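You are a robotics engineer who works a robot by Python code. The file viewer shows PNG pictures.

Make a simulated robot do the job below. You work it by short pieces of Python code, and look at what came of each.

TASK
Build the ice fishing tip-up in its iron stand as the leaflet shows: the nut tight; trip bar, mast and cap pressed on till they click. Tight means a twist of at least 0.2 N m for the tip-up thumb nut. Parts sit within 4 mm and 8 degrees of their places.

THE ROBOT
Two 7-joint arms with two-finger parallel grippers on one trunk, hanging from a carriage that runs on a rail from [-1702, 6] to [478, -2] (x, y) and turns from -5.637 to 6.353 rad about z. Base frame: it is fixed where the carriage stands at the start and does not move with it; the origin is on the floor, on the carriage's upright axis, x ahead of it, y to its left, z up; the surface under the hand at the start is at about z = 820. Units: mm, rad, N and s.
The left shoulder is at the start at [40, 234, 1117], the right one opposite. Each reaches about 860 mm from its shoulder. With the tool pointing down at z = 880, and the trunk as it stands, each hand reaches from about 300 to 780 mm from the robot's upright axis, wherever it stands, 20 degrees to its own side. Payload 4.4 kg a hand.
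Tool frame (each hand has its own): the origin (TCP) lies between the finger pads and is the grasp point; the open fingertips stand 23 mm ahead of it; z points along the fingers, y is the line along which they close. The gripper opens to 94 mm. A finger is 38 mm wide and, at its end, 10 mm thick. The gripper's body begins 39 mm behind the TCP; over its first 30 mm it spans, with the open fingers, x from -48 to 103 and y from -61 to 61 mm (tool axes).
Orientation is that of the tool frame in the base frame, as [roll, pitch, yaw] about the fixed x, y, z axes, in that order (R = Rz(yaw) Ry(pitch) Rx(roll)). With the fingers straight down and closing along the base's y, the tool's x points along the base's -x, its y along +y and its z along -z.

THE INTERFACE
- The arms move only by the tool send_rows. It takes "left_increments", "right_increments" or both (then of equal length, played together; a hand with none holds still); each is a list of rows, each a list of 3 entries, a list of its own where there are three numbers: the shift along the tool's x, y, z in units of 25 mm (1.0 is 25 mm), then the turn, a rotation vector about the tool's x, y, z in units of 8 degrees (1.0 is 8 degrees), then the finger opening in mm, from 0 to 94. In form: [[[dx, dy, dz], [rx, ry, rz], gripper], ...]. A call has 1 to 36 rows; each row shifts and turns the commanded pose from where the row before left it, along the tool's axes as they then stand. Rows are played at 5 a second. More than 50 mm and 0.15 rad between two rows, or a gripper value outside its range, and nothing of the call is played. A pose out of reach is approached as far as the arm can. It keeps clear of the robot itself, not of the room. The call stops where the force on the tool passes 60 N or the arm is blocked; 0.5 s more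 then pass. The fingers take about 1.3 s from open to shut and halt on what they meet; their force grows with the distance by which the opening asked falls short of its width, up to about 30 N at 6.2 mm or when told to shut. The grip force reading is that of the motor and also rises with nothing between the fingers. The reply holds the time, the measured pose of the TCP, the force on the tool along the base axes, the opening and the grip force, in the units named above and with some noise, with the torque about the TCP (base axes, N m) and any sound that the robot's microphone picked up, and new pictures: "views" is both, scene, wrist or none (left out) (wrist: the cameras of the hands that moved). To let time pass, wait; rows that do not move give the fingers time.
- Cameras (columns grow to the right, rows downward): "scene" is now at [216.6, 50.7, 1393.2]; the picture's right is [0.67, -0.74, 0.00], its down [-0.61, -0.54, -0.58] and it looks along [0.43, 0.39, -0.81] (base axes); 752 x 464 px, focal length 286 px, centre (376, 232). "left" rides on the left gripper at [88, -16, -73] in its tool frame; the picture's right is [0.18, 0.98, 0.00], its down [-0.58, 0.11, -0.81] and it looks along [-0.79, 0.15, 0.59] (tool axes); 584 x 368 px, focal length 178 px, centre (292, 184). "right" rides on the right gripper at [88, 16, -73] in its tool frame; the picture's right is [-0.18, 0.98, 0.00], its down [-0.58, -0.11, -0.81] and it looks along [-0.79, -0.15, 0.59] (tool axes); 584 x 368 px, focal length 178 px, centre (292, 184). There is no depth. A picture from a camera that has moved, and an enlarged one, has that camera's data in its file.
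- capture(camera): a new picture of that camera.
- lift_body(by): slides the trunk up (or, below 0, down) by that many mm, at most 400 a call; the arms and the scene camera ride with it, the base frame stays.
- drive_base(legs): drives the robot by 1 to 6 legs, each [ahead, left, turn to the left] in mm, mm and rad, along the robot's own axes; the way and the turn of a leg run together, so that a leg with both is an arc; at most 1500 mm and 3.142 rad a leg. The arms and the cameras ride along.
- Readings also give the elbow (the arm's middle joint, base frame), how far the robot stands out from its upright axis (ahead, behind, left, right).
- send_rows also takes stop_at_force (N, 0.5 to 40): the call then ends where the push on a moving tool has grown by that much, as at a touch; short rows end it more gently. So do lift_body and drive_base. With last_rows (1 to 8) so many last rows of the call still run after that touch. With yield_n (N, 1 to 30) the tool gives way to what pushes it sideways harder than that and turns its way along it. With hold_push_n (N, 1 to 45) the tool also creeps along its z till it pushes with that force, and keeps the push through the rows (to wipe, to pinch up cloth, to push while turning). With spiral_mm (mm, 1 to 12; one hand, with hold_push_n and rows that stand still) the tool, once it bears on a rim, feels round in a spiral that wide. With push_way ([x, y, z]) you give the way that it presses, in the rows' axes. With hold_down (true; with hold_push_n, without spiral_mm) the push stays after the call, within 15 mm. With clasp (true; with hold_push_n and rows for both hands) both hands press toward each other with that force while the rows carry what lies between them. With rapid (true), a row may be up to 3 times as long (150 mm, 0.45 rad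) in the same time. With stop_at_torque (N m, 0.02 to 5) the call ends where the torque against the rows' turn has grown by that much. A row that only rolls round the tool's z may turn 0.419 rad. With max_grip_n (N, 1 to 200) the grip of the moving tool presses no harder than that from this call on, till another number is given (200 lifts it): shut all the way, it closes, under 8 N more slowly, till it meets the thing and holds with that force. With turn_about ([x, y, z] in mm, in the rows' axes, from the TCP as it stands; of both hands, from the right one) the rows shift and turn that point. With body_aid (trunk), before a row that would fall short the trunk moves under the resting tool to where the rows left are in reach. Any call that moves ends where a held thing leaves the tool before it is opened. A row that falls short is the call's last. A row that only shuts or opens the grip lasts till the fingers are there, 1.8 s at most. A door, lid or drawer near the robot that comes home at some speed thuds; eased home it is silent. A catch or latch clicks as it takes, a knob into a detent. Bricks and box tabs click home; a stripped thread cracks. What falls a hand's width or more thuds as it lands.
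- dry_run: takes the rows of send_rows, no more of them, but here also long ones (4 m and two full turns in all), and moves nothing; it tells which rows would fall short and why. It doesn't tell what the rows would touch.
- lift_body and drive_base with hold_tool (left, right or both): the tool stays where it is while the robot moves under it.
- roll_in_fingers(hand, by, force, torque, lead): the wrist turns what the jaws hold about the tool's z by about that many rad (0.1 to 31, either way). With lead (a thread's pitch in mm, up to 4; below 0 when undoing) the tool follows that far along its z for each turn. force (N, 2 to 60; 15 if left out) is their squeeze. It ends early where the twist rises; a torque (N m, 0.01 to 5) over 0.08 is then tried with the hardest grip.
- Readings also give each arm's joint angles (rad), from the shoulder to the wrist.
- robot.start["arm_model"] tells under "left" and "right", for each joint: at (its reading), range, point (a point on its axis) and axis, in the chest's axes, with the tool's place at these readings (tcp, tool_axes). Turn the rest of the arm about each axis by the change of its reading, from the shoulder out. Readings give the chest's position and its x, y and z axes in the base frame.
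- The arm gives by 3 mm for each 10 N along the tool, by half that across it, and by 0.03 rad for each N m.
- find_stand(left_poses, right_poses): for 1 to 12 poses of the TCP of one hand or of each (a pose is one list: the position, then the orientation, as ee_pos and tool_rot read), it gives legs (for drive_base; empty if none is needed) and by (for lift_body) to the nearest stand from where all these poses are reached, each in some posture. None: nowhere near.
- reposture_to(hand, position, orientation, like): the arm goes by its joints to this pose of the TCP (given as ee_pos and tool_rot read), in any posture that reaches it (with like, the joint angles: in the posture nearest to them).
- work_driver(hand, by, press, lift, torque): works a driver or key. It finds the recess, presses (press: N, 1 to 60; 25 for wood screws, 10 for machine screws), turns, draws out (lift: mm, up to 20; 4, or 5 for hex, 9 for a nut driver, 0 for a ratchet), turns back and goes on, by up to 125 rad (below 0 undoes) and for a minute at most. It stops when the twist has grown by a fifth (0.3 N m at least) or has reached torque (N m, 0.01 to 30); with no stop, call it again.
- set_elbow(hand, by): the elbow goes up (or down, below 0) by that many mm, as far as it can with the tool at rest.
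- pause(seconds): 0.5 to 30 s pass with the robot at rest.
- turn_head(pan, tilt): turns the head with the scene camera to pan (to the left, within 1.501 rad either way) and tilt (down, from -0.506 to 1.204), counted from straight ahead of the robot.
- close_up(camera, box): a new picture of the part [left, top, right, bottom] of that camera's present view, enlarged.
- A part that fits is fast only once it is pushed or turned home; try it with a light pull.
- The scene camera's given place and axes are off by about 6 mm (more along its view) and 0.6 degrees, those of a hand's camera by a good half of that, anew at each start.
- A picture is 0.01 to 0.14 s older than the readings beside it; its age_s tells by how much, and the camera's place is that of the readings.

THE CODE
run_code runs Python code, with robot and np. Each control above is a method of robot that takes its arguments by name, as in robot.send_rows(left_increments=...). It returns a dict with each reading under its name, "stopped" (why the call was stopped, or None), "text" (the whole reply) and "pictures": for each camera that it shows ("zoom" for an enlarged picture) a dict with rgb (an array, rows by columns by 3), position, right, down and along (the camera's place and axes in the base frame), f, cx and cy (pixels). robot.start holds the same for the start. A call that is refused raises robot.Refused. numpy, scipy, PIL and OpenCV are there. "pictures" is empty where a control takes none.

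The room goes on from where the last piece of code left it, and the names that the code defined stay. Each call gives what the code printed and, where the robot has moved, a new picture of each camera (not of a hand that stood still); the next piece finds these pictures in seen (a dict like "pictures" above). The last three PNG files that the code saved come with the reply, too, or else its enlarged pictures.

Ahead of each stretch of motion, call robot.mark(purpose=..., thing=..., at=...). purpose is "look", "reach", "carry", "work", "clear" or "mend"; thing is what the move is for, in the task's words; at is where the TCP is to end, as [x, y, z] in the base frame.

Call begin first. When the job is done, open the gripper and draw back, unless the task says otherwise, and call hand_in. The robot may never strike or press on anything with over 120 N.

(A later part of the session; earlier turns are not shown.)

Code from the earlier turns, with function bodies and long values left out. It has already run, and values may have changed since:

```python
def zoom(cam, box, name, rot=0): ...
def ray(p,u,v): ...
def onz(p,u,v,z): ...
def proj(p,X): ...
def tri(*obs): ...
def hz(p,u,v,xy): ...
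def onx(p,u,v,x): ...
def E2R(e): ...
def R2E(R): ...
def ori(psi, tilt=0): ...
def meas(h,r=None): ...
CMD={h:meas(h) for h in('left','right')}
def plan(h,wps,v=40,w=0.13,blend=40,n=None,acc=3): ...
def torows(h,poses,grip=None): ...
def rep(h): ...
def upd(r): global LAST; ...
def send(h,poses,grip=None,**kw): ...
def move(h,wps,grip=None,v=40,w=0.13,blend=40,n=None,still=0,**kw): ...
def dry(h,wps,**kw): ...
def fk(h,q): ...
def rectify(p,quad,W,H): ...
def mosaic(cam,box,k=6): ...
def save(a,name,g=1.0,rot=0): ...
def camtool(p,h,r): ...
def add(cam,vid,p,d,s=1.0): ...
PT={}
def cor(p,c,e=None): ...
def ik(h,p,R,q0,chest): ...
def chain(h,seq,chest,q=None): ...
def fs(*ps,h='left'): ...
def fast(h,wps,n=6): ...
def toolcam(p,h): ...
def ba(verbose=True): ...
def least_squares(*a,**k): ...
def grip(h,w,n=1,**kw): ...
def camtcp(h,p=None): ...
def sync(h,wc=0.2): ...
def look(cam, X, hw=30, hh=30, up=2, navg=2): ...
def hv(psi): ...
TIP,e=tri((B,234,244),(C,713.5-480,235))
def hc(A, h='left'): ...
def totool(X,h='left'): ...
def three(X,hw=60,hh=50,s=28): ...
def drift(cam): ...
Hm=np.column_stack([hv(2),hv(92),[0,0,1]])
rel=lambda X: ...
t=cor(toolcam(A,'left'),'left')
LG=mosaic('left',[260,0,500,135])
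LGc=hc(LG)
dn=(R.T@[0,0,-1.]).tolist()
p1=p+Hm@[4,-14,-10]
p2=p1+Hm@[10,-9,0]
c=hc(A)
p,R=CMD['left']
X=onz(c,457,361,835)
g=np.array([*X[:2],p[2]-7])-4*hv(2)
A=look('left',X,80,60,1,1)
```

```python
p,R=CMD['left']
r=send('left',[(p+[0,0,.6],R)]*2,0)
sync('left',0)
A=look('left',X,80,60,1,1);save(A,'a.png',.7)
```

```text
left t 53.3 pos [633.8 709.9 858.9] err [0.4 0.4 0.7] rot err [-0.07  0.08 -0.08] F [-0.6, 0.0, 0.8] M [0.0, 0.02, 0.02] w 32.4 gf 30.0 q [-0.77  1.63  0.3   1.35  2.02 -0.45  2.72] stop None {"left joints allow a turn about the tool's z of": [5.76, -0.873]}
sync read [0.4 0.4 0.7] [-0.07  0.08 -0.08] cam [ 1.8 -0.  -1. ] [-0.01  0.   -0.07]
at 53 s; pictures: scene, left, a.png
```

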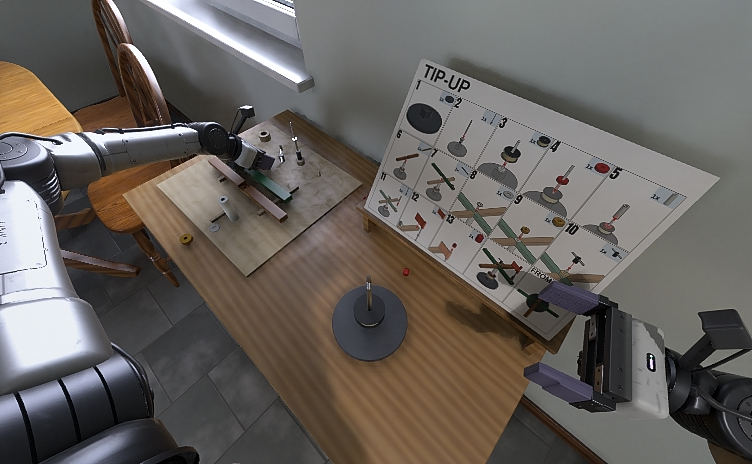

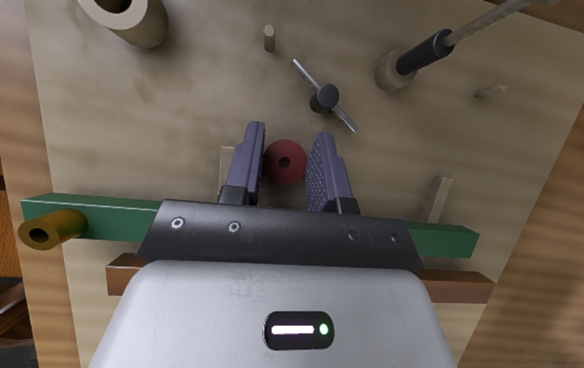

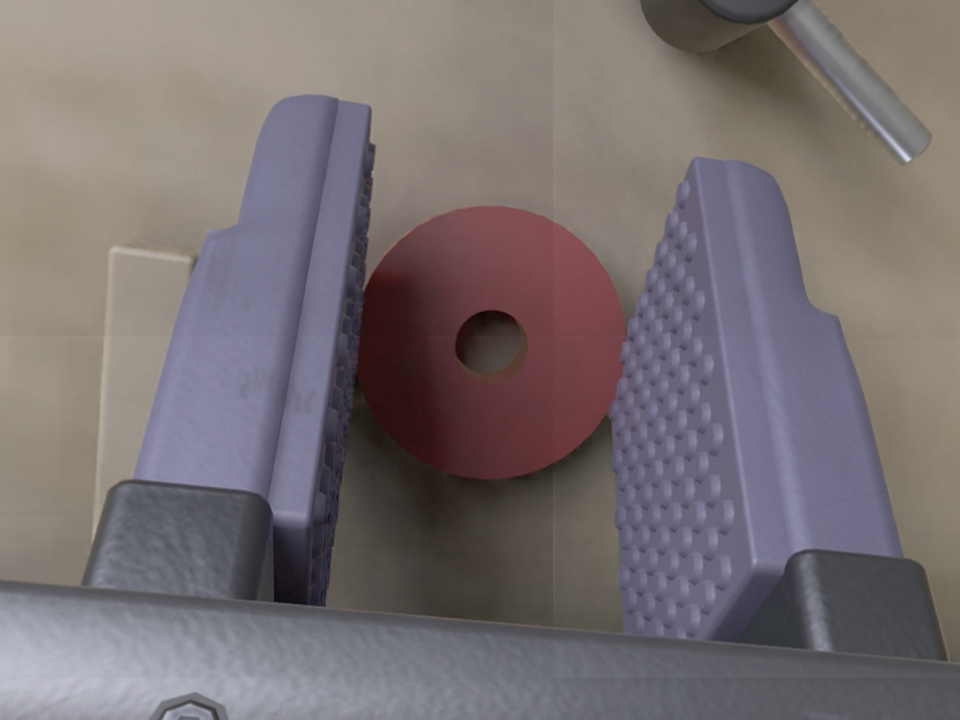

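```python
X=onz(hc(A),491.5,346,835);top_t=totool(X);bot_t=totool(X-[0,0,8]);p,R=CMD['left'];print(rel(X))
Rp=ori(270,40);tp=TIP+[0,0,7]-Rp@bot_t
robot.mark(purpose='carry',thing='red disc',at=tp.tolist())
r=move('left',[(p+[0,0,80],R),([560,480,1040],ori(315,40)),(tp+[0,50,18],ori(275,40)),(tp,Rp)])
sync('left')
A,B,C=three(TIP+[0,0,10],s=26)
print(proj(hc(A),CMD['left'][0]+CMD['left'][1]@top_t),proj(hc(A),TIP),proj(B,TIP),proj(C,TIP))
```

```text
[  4.4   0.1 -23. ]
left t 57.8 pos [ 509.6  181.8 1063.5] err [-0.3  0.2 -0.6] rot err [-0.11 -0.03  0.35] F [0.1, 0.0, 0.5] M [-0.02, 0.02, 0.02] w 32.4 gf 30.1 q [-0.68  2.03  0.8   2.4   2.29 -0.76  2.47] stop None {"left joints allow a turn about the tool's z of": [5.585, -1.047]}
sync read [-0.3  0.2 -0.6] [-0.11 -0.03  0.35] cam [-1.3  0.8  0.8] [-0.23  0.04  0.25]
[371.4954 310.0004] [358.7481 293.4829] [318.5246 348.2805] [327.2803 393.5178]
at 58 s; pictures: scene, left, a.png, b.png
```

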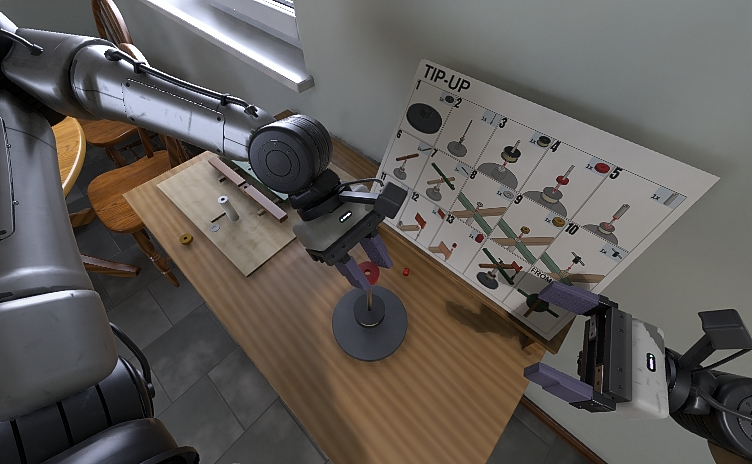

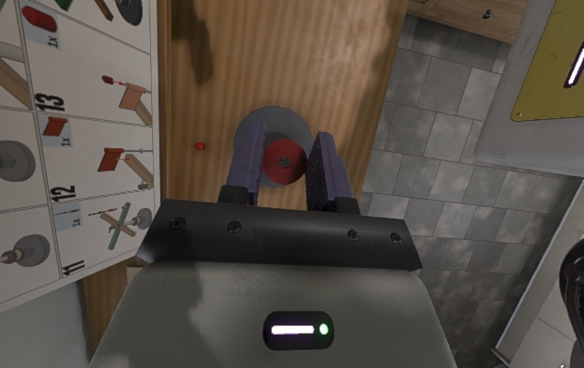

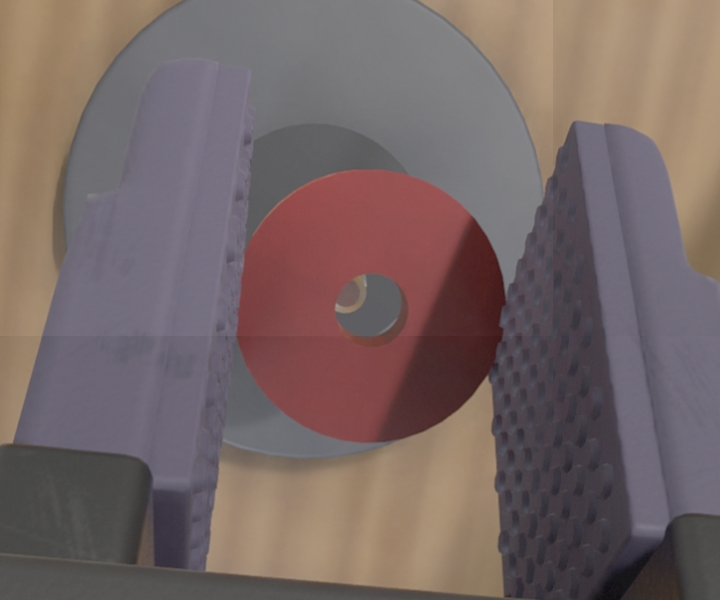

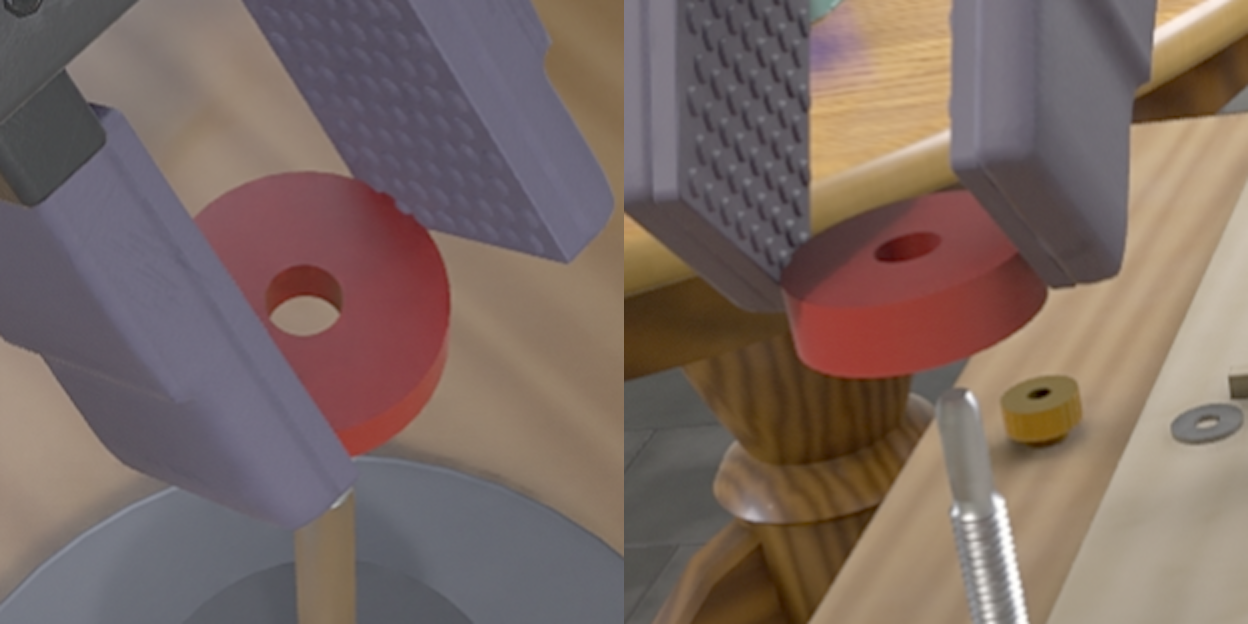

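```python
p,R=CMD['left'];X,e=tri((B,304.5,300.5),(C,908-624,247.5));T2=onz(hc(A),347,293,TIP[2])
print('tri',X-TIP,e,'hand',p+R@top_t-T2)
d=-(p+R@top_t-T2);d[2]=0;d=(d+np.r_[(TIP+[.8,.2,0]-X)[:2],0])/2;print(d)
p1=p+d+[0,0,-3];p2=p1+[-.4,0,-(X[2]-3-904)]
robot.mark(purpose='carry',thing='red disc',at=p2.tolist())
ps=[(p1,R)]+[(p1+(p2-p1)*s,R) for s in np.linspace(0,1,28)[1:]]
print(robot.dry_run(left_increments=torows('left',ps))['text'])
r=send('left',ps,stop_at_force=5)
sync('left',0)
A,B,C=three(CMD['left'][0]+CMD['left'][1]@top_t,s=26)
```

```text
tri [-2.2086 -0.3229 17.3573] [0.6, 0.6] hand [-2.2385  0.2296 15.1001]
[2.6235 0.1466 0.    ]
every row is in reach
left t 64.2 pos [513.4 182.4 925.8] err [1.9 0.3 1. ] rot err [0.08 0.07 0.14] F [-0.8, 0.6, 1.0] M [0.01, 0.04, 0.01] w 32.4 gf 30.3 q [-0.95  2.15  0.56  2.4   1.98 -0.39  2.41] stop stopped in row 28 (left hand): the force on the tool changed by as much as was asked; the commanded pose now lies on the row's line, as far along as the tool got {"left joints allow a turn about the tool's z of": [5.411, -1.396], 'stopped in row 28 (left hand)': "the force on the tool changed by as much as was asked; the commanded pose now lies on the row's line, as far along as the tool got"}
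sync read [0. 0. 0.] [0. 0. 0.] cam [-0.5 -1.2 -0.2] [-0.08 -0.01 -0.06]
at 64 s; pictures: scene, left, a.png, b.png
```

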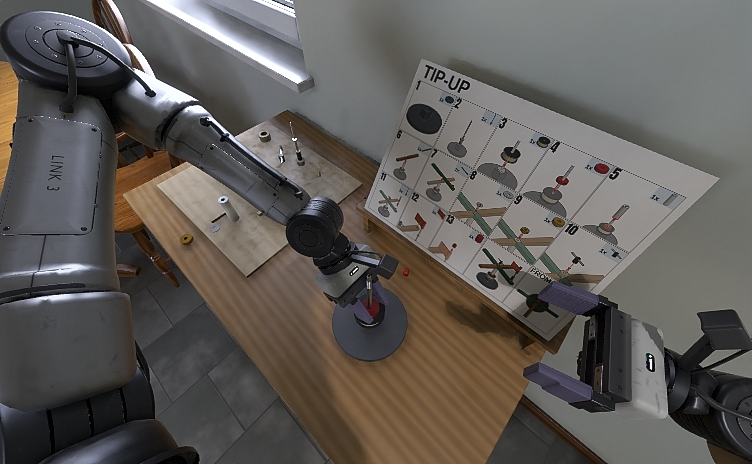

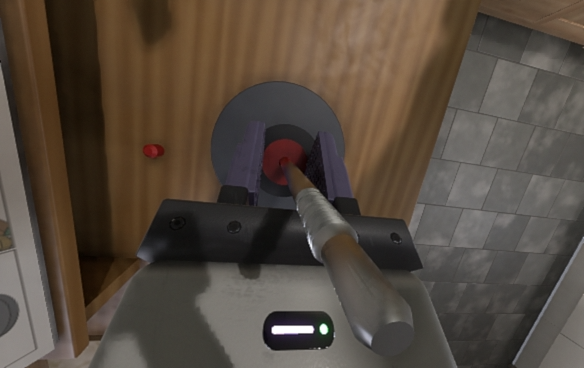

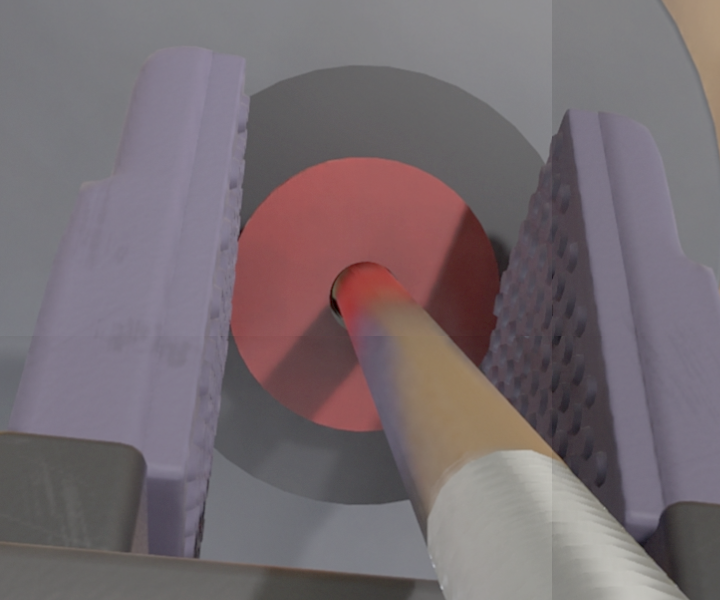

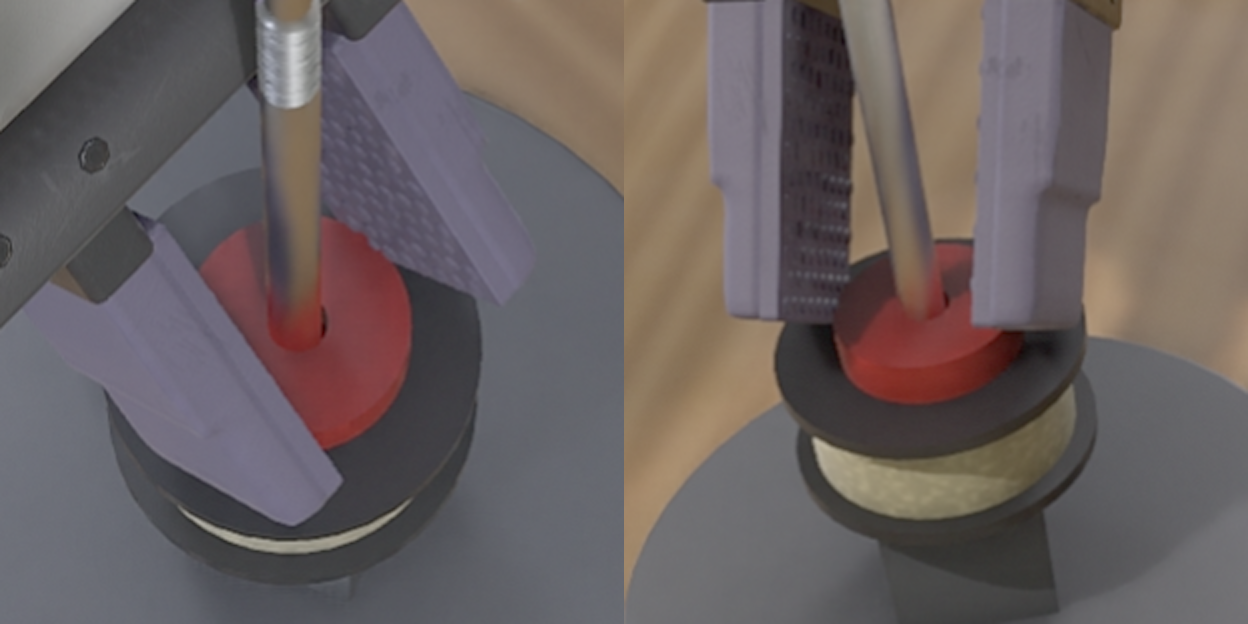

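```python
p,R=CMD['left'];Rg=ori(305,40);g=np.array([*PT['tube'][:2],885])-6*hv(305)
w0=p-55*hv(270)+[0,0,30]
robot.mark(purpose='clear',thing='red disc',at=w0.tolist())
r=grip('left',48)
robot.mark(purpose='reach',thing='tube',at=g.tolist())
r=move('left',[(w0,R),([450,520,985],ori(298,40)),(g-20*hv(305)+[0,0,75],Rg),(g-12*hv(305)+[0,0,35],Rg)],grip=48)
sync('left')
A=look('left',PT['tube'],60,50,1,1);save(A,'a.png',.7);print(proj(hc(A),PT['tube']))
def tipview():
    B=look('scene',TIP,16,16,2);C=look('right',TIP,16,16,2);save(np.hstack([B['rgb'],C['rgb']]),'b.png',.6);print('tip pred',proj(B,TIP),proj(C,TIP));return B,C
B,C=tipview()
```

```text
left t 65.0 pos [513.4 182.4 925.8] err [0.3 0.6 0.1] rot err [0.04 0.01 0.03] F [-0.5, -0.7, 0.0] M [-0.02, -0.01, 0.01] w 47.9 gf 0.1 q [-0.95  2.15  0.56  2.4   1.98 -0.39  2.41] stop None {'left_mean force': [-0.16, 0.07, -0.13], 'right_mean force': [-0.19, -0.23, -0.12], "left joints allow a turn about the tool's z of": [5.411, -1.396]}
left t 68.6 pos [464.  619.1 919.8] err [ 1.7  0.  -0.2] rot err [ 0.07 -0.19 -0.35] F [-0.5, 0.2, 0.2] M [-0.02, 0.03, 0.02] w 47.9 gf 0.0 q [-0.66  1.03  0.97  1.68  1.84 -1.61  1.92] stop None {"left joints allow a turn about the tool's z of": [4.887, -1.047]}
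sync read [ 1.7  0.  -0.2] [ 0.07 -0.19 -0.35] cam [ 1.1 -0.3 -0.8] [-0.02 -0.15 -0.2 ]
[363.0294 297.9706]
tip pred [186.5246 192.2805] [195.2803 189.5178]
at 69 s; pictures: scene, left, a.png, b.png
```

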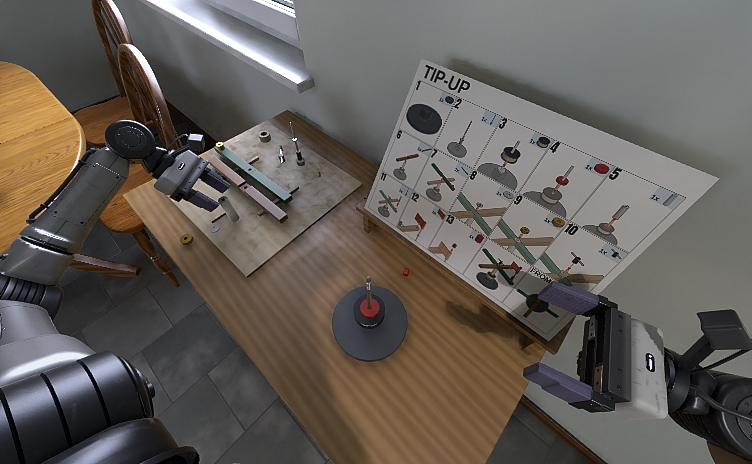

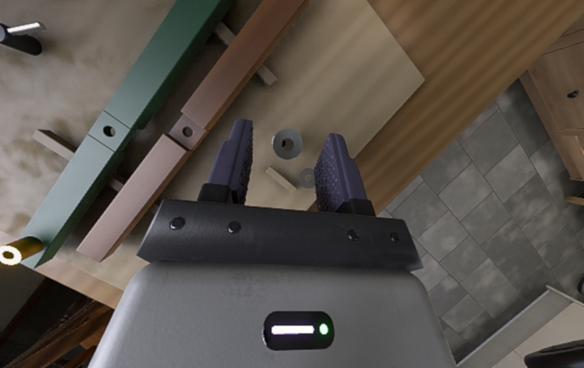

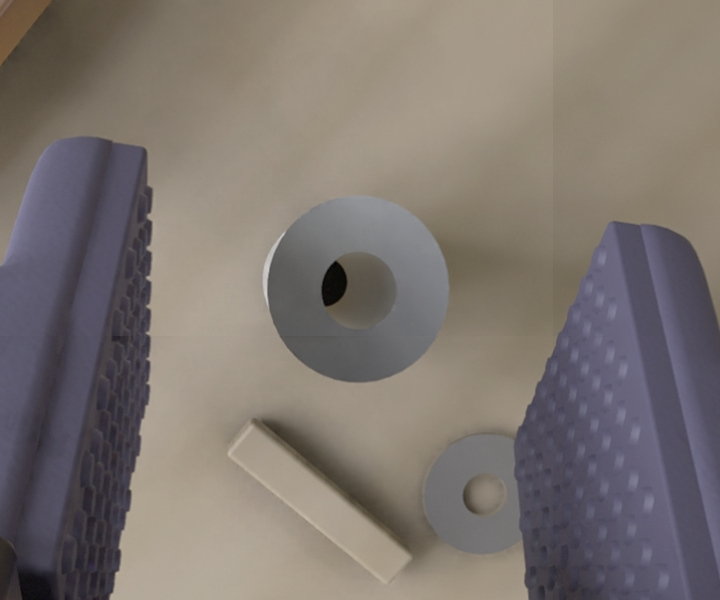

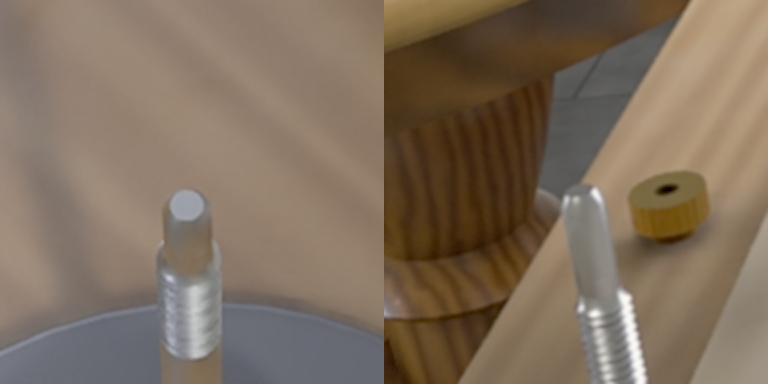

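```python
TIP,e=tri((B,187,206),(C,197,190));print(TIP,e)
c=hc(A);X=onz(c,359,290.5,898.5);print(X)
print('washer',onz(c,485,494,829.3),'r',np.linalg.norm(onz(c,423,497,829.3)-onz(c,485,494,829.3)),'strip',[onz(c,u,v,835).round(1) for u,v in((253,419),(228,454),(388,584),(413,558))])
g=np.array([*X[:2],885])-6*hv(305)
r=move('left',[(g,Rg)],v=20,grip=34)
r=grip('left',0,1);sync('left',0)
A=look('left',X,60,50,1,1);save(A,'a.png',.7);print(proj(hc(A),X))
```

```text
[ 509.5726  176.602  1025.6204] [0.9, 0.9]
[473.6007 604.0361 898.5   ]
washer [422.9338 612.8374 829.3   ] r 12.322478875684642 strip [array([466.9, 631.2, 835. ]), array([466.1, 639.1, 835. ]), array([426.7, 638.1, 835. ]), array([426.5, 631.1, 835. ])]
left t 69.9 pos [471.8 609.3 885.3] err [1.6 0.3 0.3] rot err [ 0.07 -0.19 -0.35] F [-0.1, 0.3, 0.8] M [0.03, 0.0, -0.03] w 33.7 gf 0.0 q [-0.64  1.01  0.87  1.68  1.81 -1.54  1.9 ] stop None {"left joints allow a turn about the tool's z of": [4.887, -1.047]}
left t 70.7 pos [471.9 609.5 885.3] err [1.7 0.5 0.3] rot err [-0.4   0.18 -0.15] F [0.5, 0.2, -0.1] M [-0.01, 0.0, -0.01] w 20.8 gf 29.5 q [-0.64  1.01  0.87  1.67  1.81 -1.54  1.9 ] stop None {'left_mean force': [-0.05, -0.13, -0.02], 'right_mean force': [-0.15, 0.03, 0.19], "left joints allow a turn about the tool's z of": [4.887, -1.047]}
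sync read [1.7 0.5 0.3] [-0.4   0.18 -0.15] cam [ 0.4 -0.4 -0.9] [-0.4   0.1  -0.28]
[367.8294 300.9923]
at 71 s; pictures: scene, left, a.png
```

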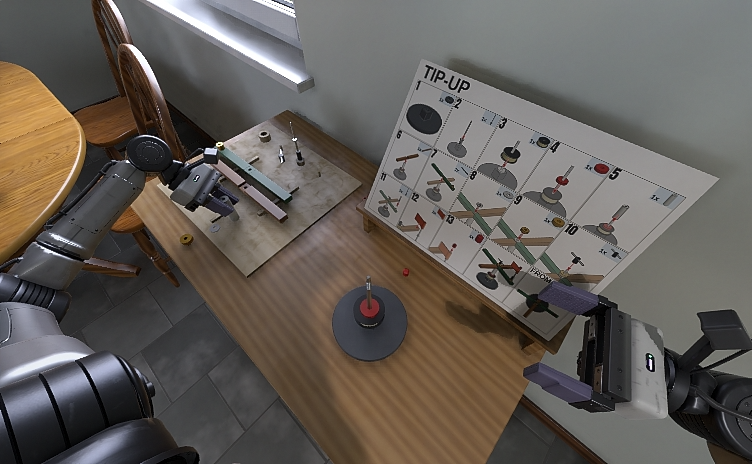

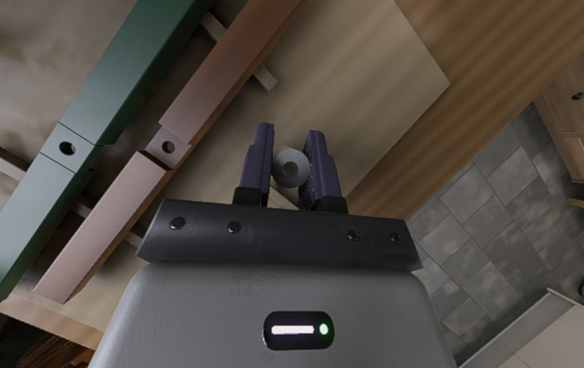

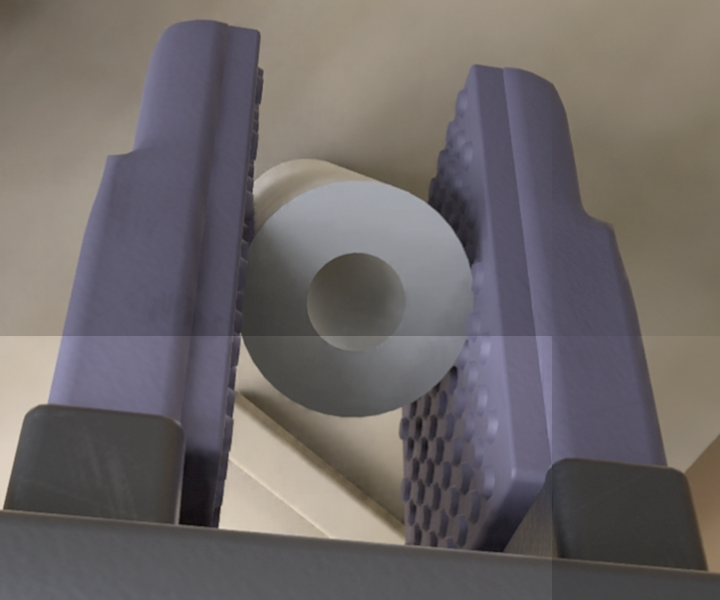

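```python
X=onz(hc(A),356.5,302,898.8);top_t=totool(X);bot_t=totool(X-[0,0,72]);p,R=CMD['left'];print(top_t)
Rp=ori(265,40);tp=TIP+[0,0,7]-Rp@bot_t
robot.mark(purpose='carry',thing='tube',at=tp.tolist())
wps=[(p+[0,0,60],R),(tp+[0,70,18],ori(270,40)),(tp,Rp)];fast('left',wps)
r=move('left',wps)
sync('left')
A,B,C=three(TIP+[0,0,35],s=36)
print(proj(B,TIP),proj(C,TIP))
```

```text
[13.1391 -0.1042 -7.3592]
every row is in reach
left t 74.5 pos [ 510.1  181.  1088.9] err [ 0.6 -0.7 -1.6] rot err [ 0.16 -0.17  0.14] F [0.4, -0.2, 0.7] M [-0.01, 0.02, 0.02] w 20.7 gf 30.1 q [-0.69  2.04  0.88  2.35  2.4  -0.86  2.36] stop None {"left joints allow a turn about the tool's z of": [5.585, -1.047]}
sync read [ 0.6 -0.7 -1.6] [ 0.16 -0.17  0.14] cam [ 1.  -0.5 -2.5] [ 0.12 -0.04  0.14]
[440.0935 570.6381] [492.3443 734.9241]
at 74 s; pictures: scene, left, a.png, b.png
```

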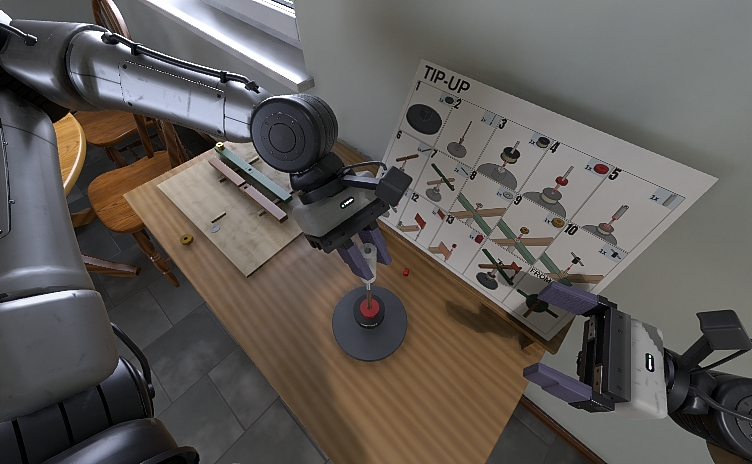

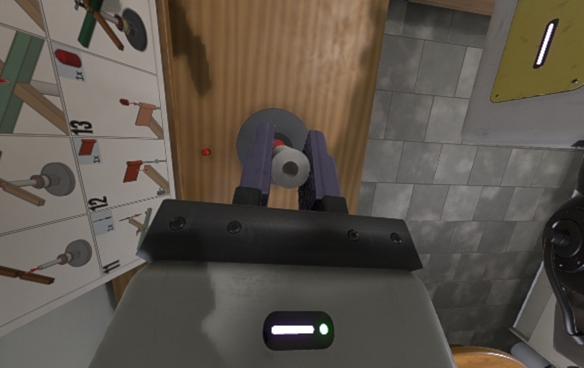

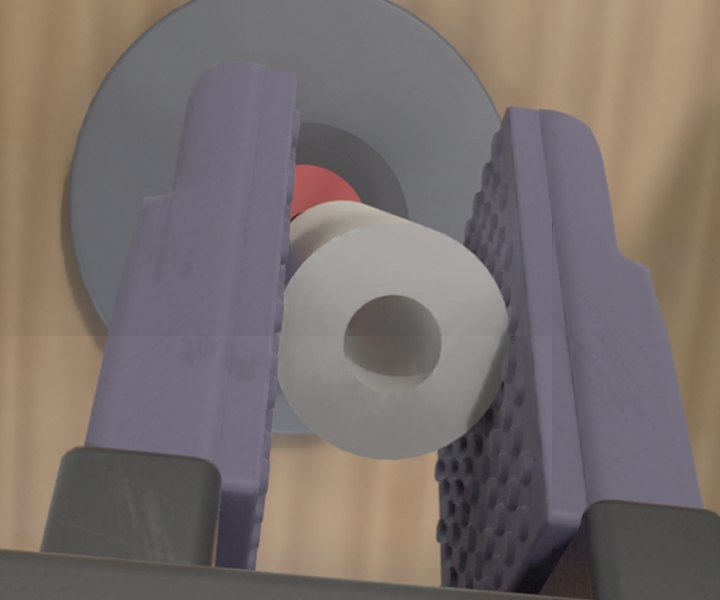

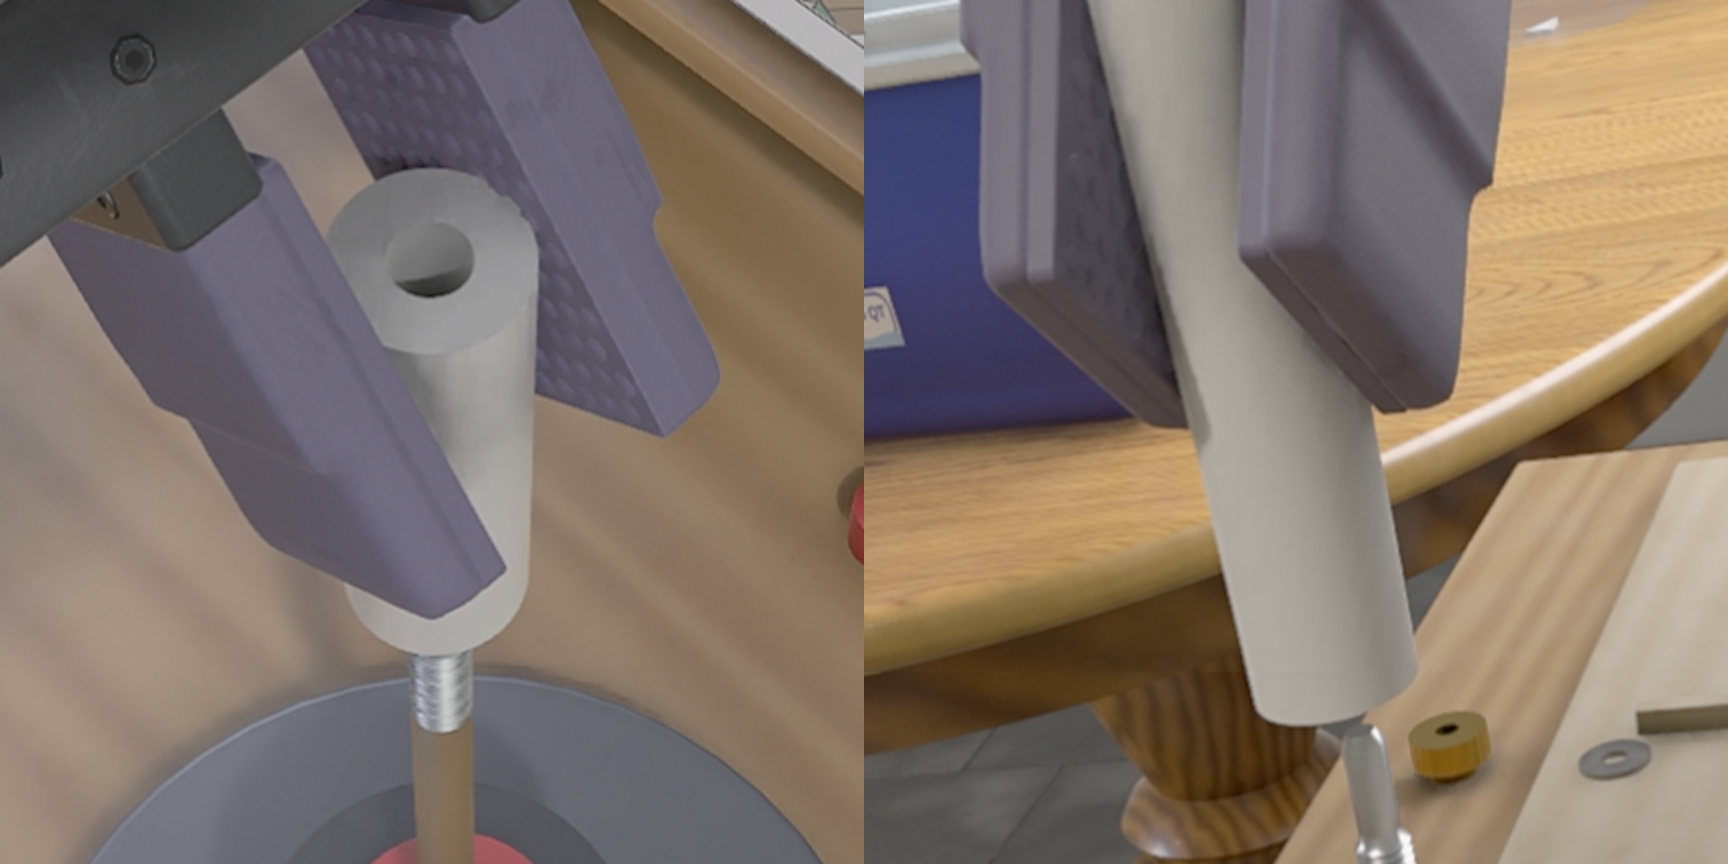

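```python
p,R=CMD['left'];X,e=tri((B,436,572),(C,471.5,687));T2,e2=tri((B,439.5,577),(C,497,730));print(X,e,T2,e2,X-T2,'kin',p+R@bot_t-TIP)
print(onz(B,431.5,258,X[2]+72)-T2, onz(B,436,572,X[2])-onz(B,439.5,577,T2[2]),proj(B,[*TIP[:2],995]))
```

```text
[ 507.7849  175.307  1031.6416] [0.9, 0.9] [ 509.6366  176.5926 1025.664 ] [0.8, 0.8] [-1.8517 -1.2856  5.9775] kin [ 0.7593 -0.3444  5.3352]
[-2.7174 -2.777  77.9775] [-1.8895 -1.3111  5.9775] [443.5002 678.4442]
at 74 s; pictures: none, as the robot has not moved
```

```python
p1=p+[1.8,1.2,-1];p2=p1+[-.3,0,-127]
robot.mark(purpose='carry',thing='tube',at=p2.tolist())
ps=[(p1,R)]+[(p1+(p2-p1)*s,R) for s in np.linspace(0,1,27)[1:]]
r=send('left',ps,stop_at_force=5)
sync('left',0)
A,B,C=three(CMD['left'][0]+CMD['left'][1]@top_t-[0,0,30],s=32)
```

```text
left t 80.3 pos [513.3 181.9 962.7] err [ 1.7 -0.5  1.8] rot err [ 0.06  0.   -0.05] F [-0.3, 0.8, -1.3] M [-0.02, -0.01, 0.0] w 20.7 gf 30.0 q [-0.9   2.1   0.66  2.39  2.14 -0.56  2.28] stop None {"left joints allow a turn about the tool's z of": [5.411, -1.396]}
sync read [ 1.7 -0.5  1.8] [ 0.06  0.   -0.05] cam [ 0.2 -1.   1. ] [ 0.   -0.01 -0.03]
at 80 s; pictures: scene, left, a.png, b.png
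```

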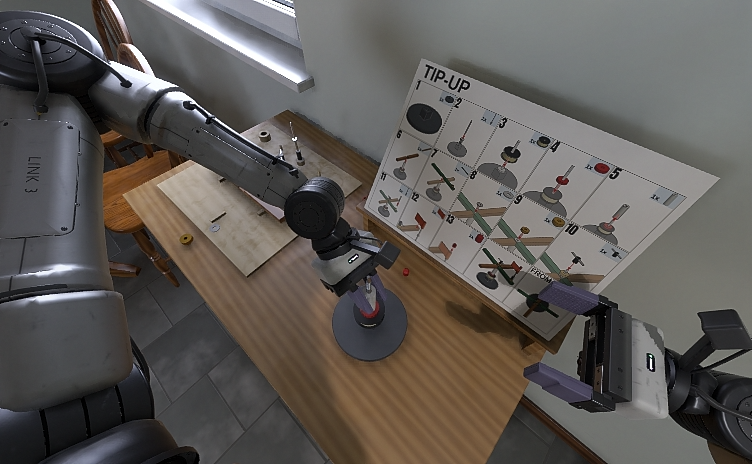

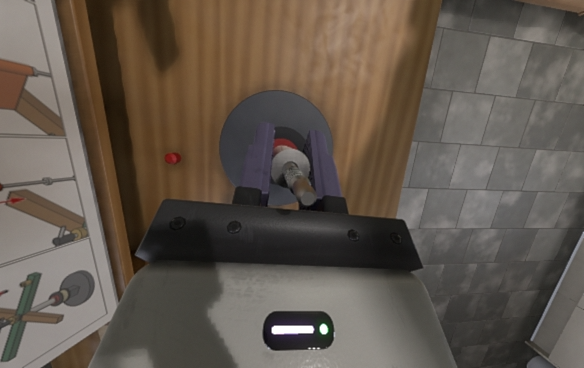

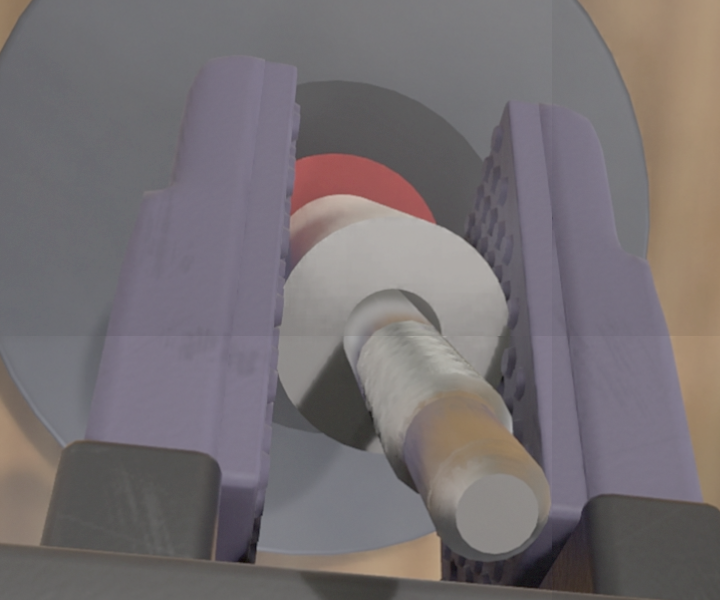

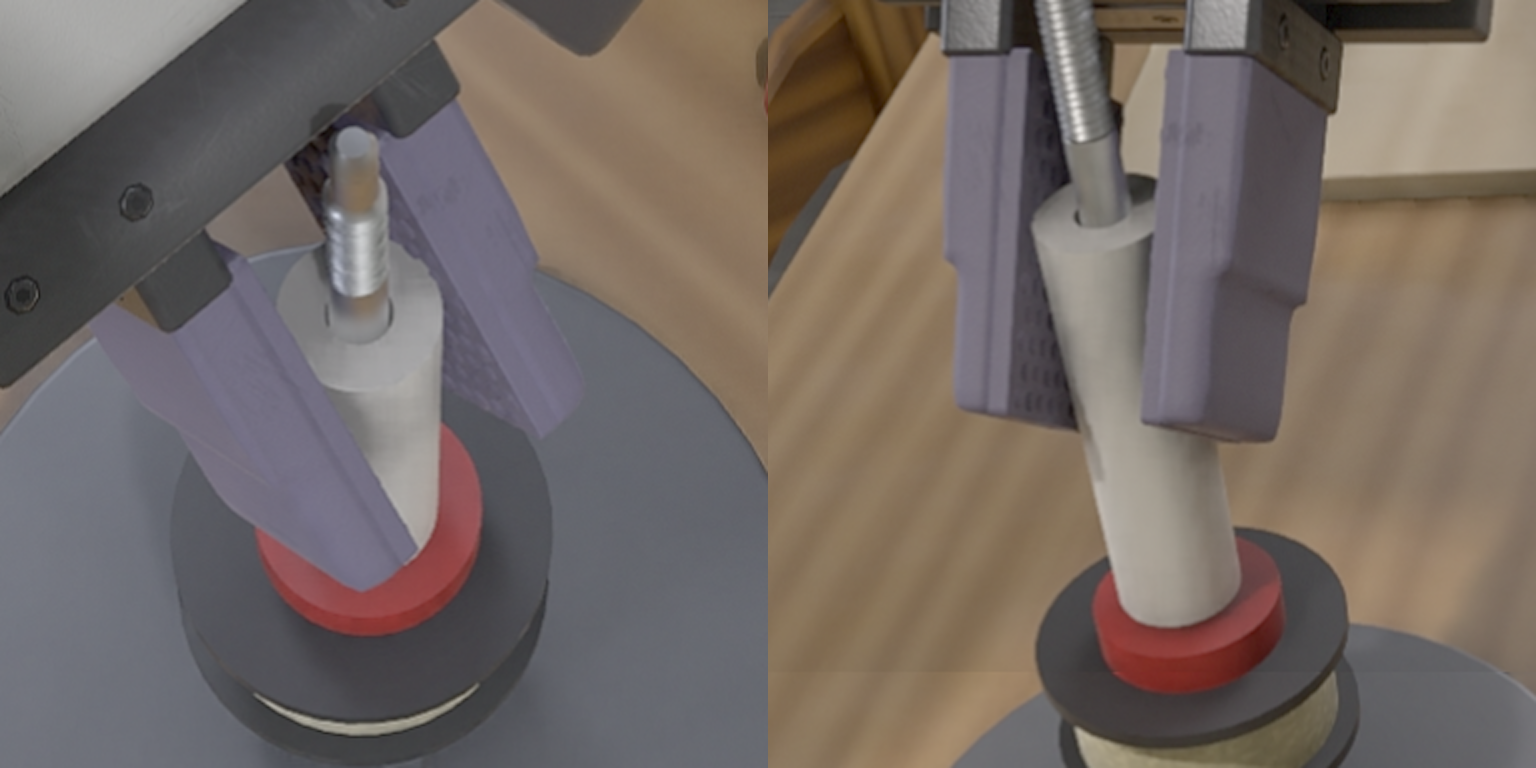

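```python
p,R=CMD['left'];Rg=ori(271.3);g=np.array([*PT['brownhole'][:2],858.5])
w0=p-55*hv(265)+[0,0,25]
wps=[(w0,R),(g+[0,-60,110],ori(271.3,5)),(g+[0,0,60],Rg),(g+[0,0,32],Rg)]
fast('left',wps[:2]+[(g,Rg),(g+[0,0,100],Rg),(TIP+[0,0,35],ori(198.7)),(TIP+[0,0,-30],ori(198.7))])
robot.mark(purpose='clear',thing='tube',at=w0.tolist())
r=grip('left',33)
robot.mark(purpose='reach',thing='brown bar',at=g.tolist())
r=move('left',wps)
sync('left')
A=look('left',PT['brownhole'],70,100,1,1);save(A,'a.png',.7);print(proj(hc(A),PT['brownhole']))
B,C=tipview()
```

```text
every row is in reach
left t 81.0 pos [513.4 182.  962.6] err [0.8 0.4 0.3] rot err [ 0.03  0.01 -0.01] F [-0.3, 0.7, 0.9] M [0.03, 0.01, -0.01] w 32.7 gf 0.1 q [-0.9   2.1   0.66  2.39  2.14 -0.56  2.28] stop None {'left_mean force': [0.22, 0.07, -0.39], 'right_mean force': [0.07, -0.17, 0.0], "left joints allow a turn about the tool's z of": [5.411, -1.396]}
left t 84.9 pos [543.4 658.7 891.5] err [-2.2  1.5  1. ] rot err [0.23 0.15 0.01] F [-0.9, -0.5, 0.2] M [0.02, 0.04, -0.02] w 32.7 gf 0.1 q [-0.6   1.5   0.49  1.55  1.51 -1.46  1.53] stop None {"left joints allow a turn about the tool's z of": [4.538, -1.396]}
sync read [-2.2  1.5  1. ] [0.23 0.15 0.01] cam [-2.6  2.9  1.2] [ 0.08  0.13 -0.05]
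[424.2066 609.5613]
tip pred [188.0935 186.6381] [192.3443 194.9241]
at 85 s; pictures: scene, left, a.png, b.png
```

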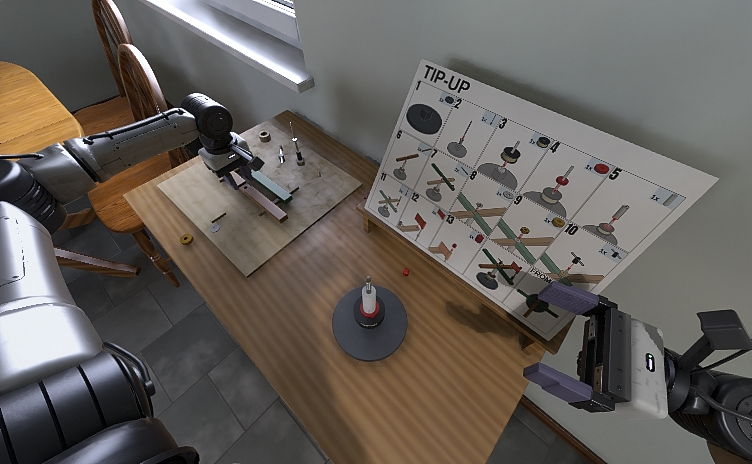

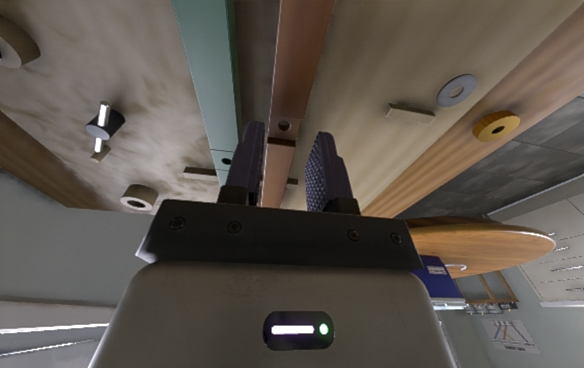

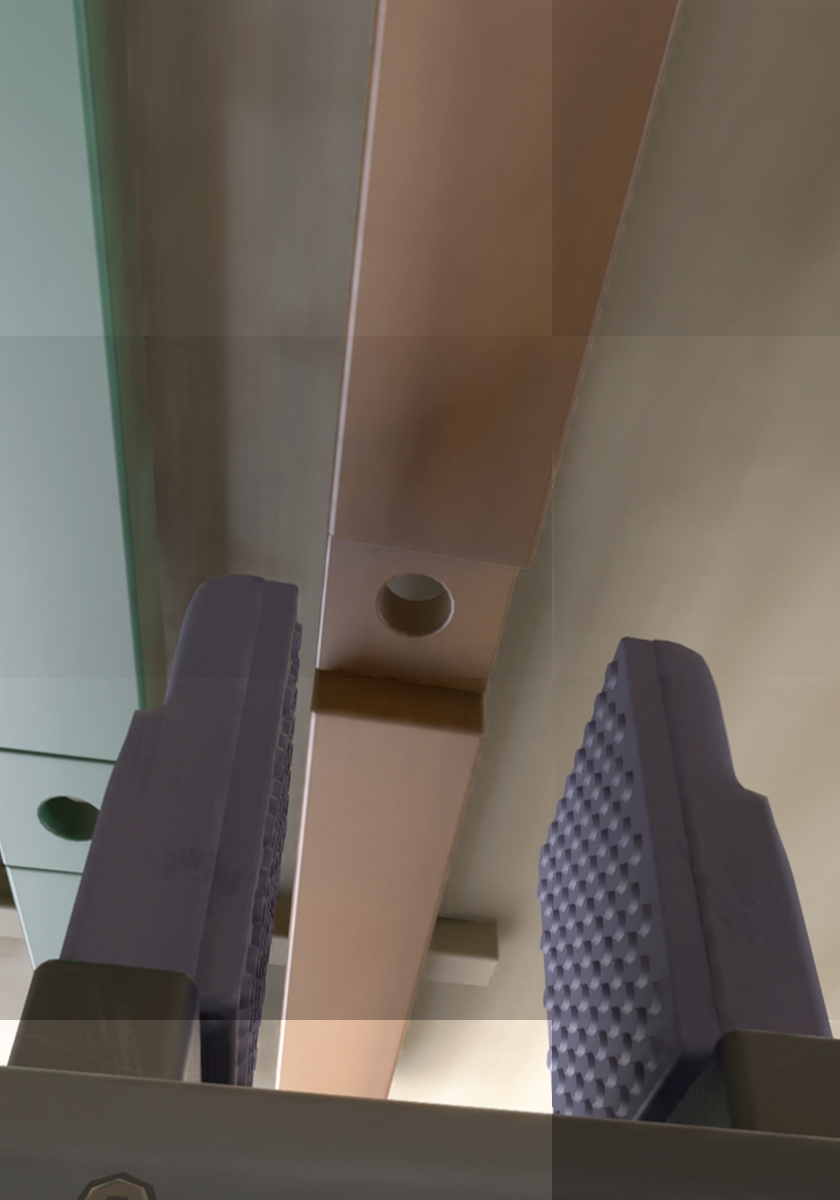

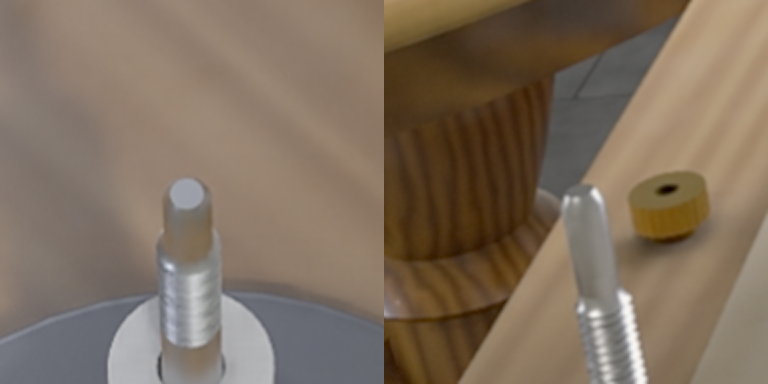

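```python
c=hc(A);X=onz(c,415,604,845);e1=onz(c,376,0,853);e2=onz(c,276,1090,853);az=np.degrees(np.arctan2(*(e2-e1)[[1,0]]));print(X,az,onz(c,68,818,853))
LH=mosaic('left',[380,60,530,150]);LHc=hc(LH)
g=np.array([*X[:2],858.5]);Rg=ori(180+az)
r=move('left',[(g+[0,0,20],Rg),(g,Rg)],v=15,blend=5)
r=grip('left',0,1);sync('left',0)
A=look('left',X,60,50,1,1);save(A,'a.png',.7);print(proj(hc(A),X));save(LH,'b.png',.7)
```

```text
[546.8677 656.707  845.    ] 91.29528971565 [591.9567 698.1171 853.    ]
left t 86.4 pos [547.  657.1 859.4] err [0.1 0.4 0.9] rot err [0.23 0.15 0.07] F [0.6, -0.1, 0.2] M [-0.02, 0.0, -0.03] w 32.7 gf 0.0 q [-0.65  1.57  0.37  1.52  1.58 -1.29  1.54] stop None {"left joints allow a turn about the tool's z of": [4.538, -1.396]}
left t 87.1 pos [546.9 657.  859.3] err [0.  0.3 0.8] rot err [0.23 0.15 0.07] F [0.5, 0.5, 0.0] M [-0.01, -0.01, 0.0] w 23.9 gf 29.9 q [-0.65  1.57  0.37  1.52  1.58 -1.29  1.54] stop None {'left_mean force': [-0.06, -0.23, -0.4], 'right_mean force': [0.11, -0.19, -0.11], "left joints allow a turn about the tool's z of": [4.538, -1.396]}
sync read [0.  0.3 0.8] [0.23 0.15 0.07] cam [ 1.1 -0.4  0.2] [0.12 0.08 0.04]
[354.1336 296.0556]
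at 87 s; pictures: scene, left, a.png, b.png
```

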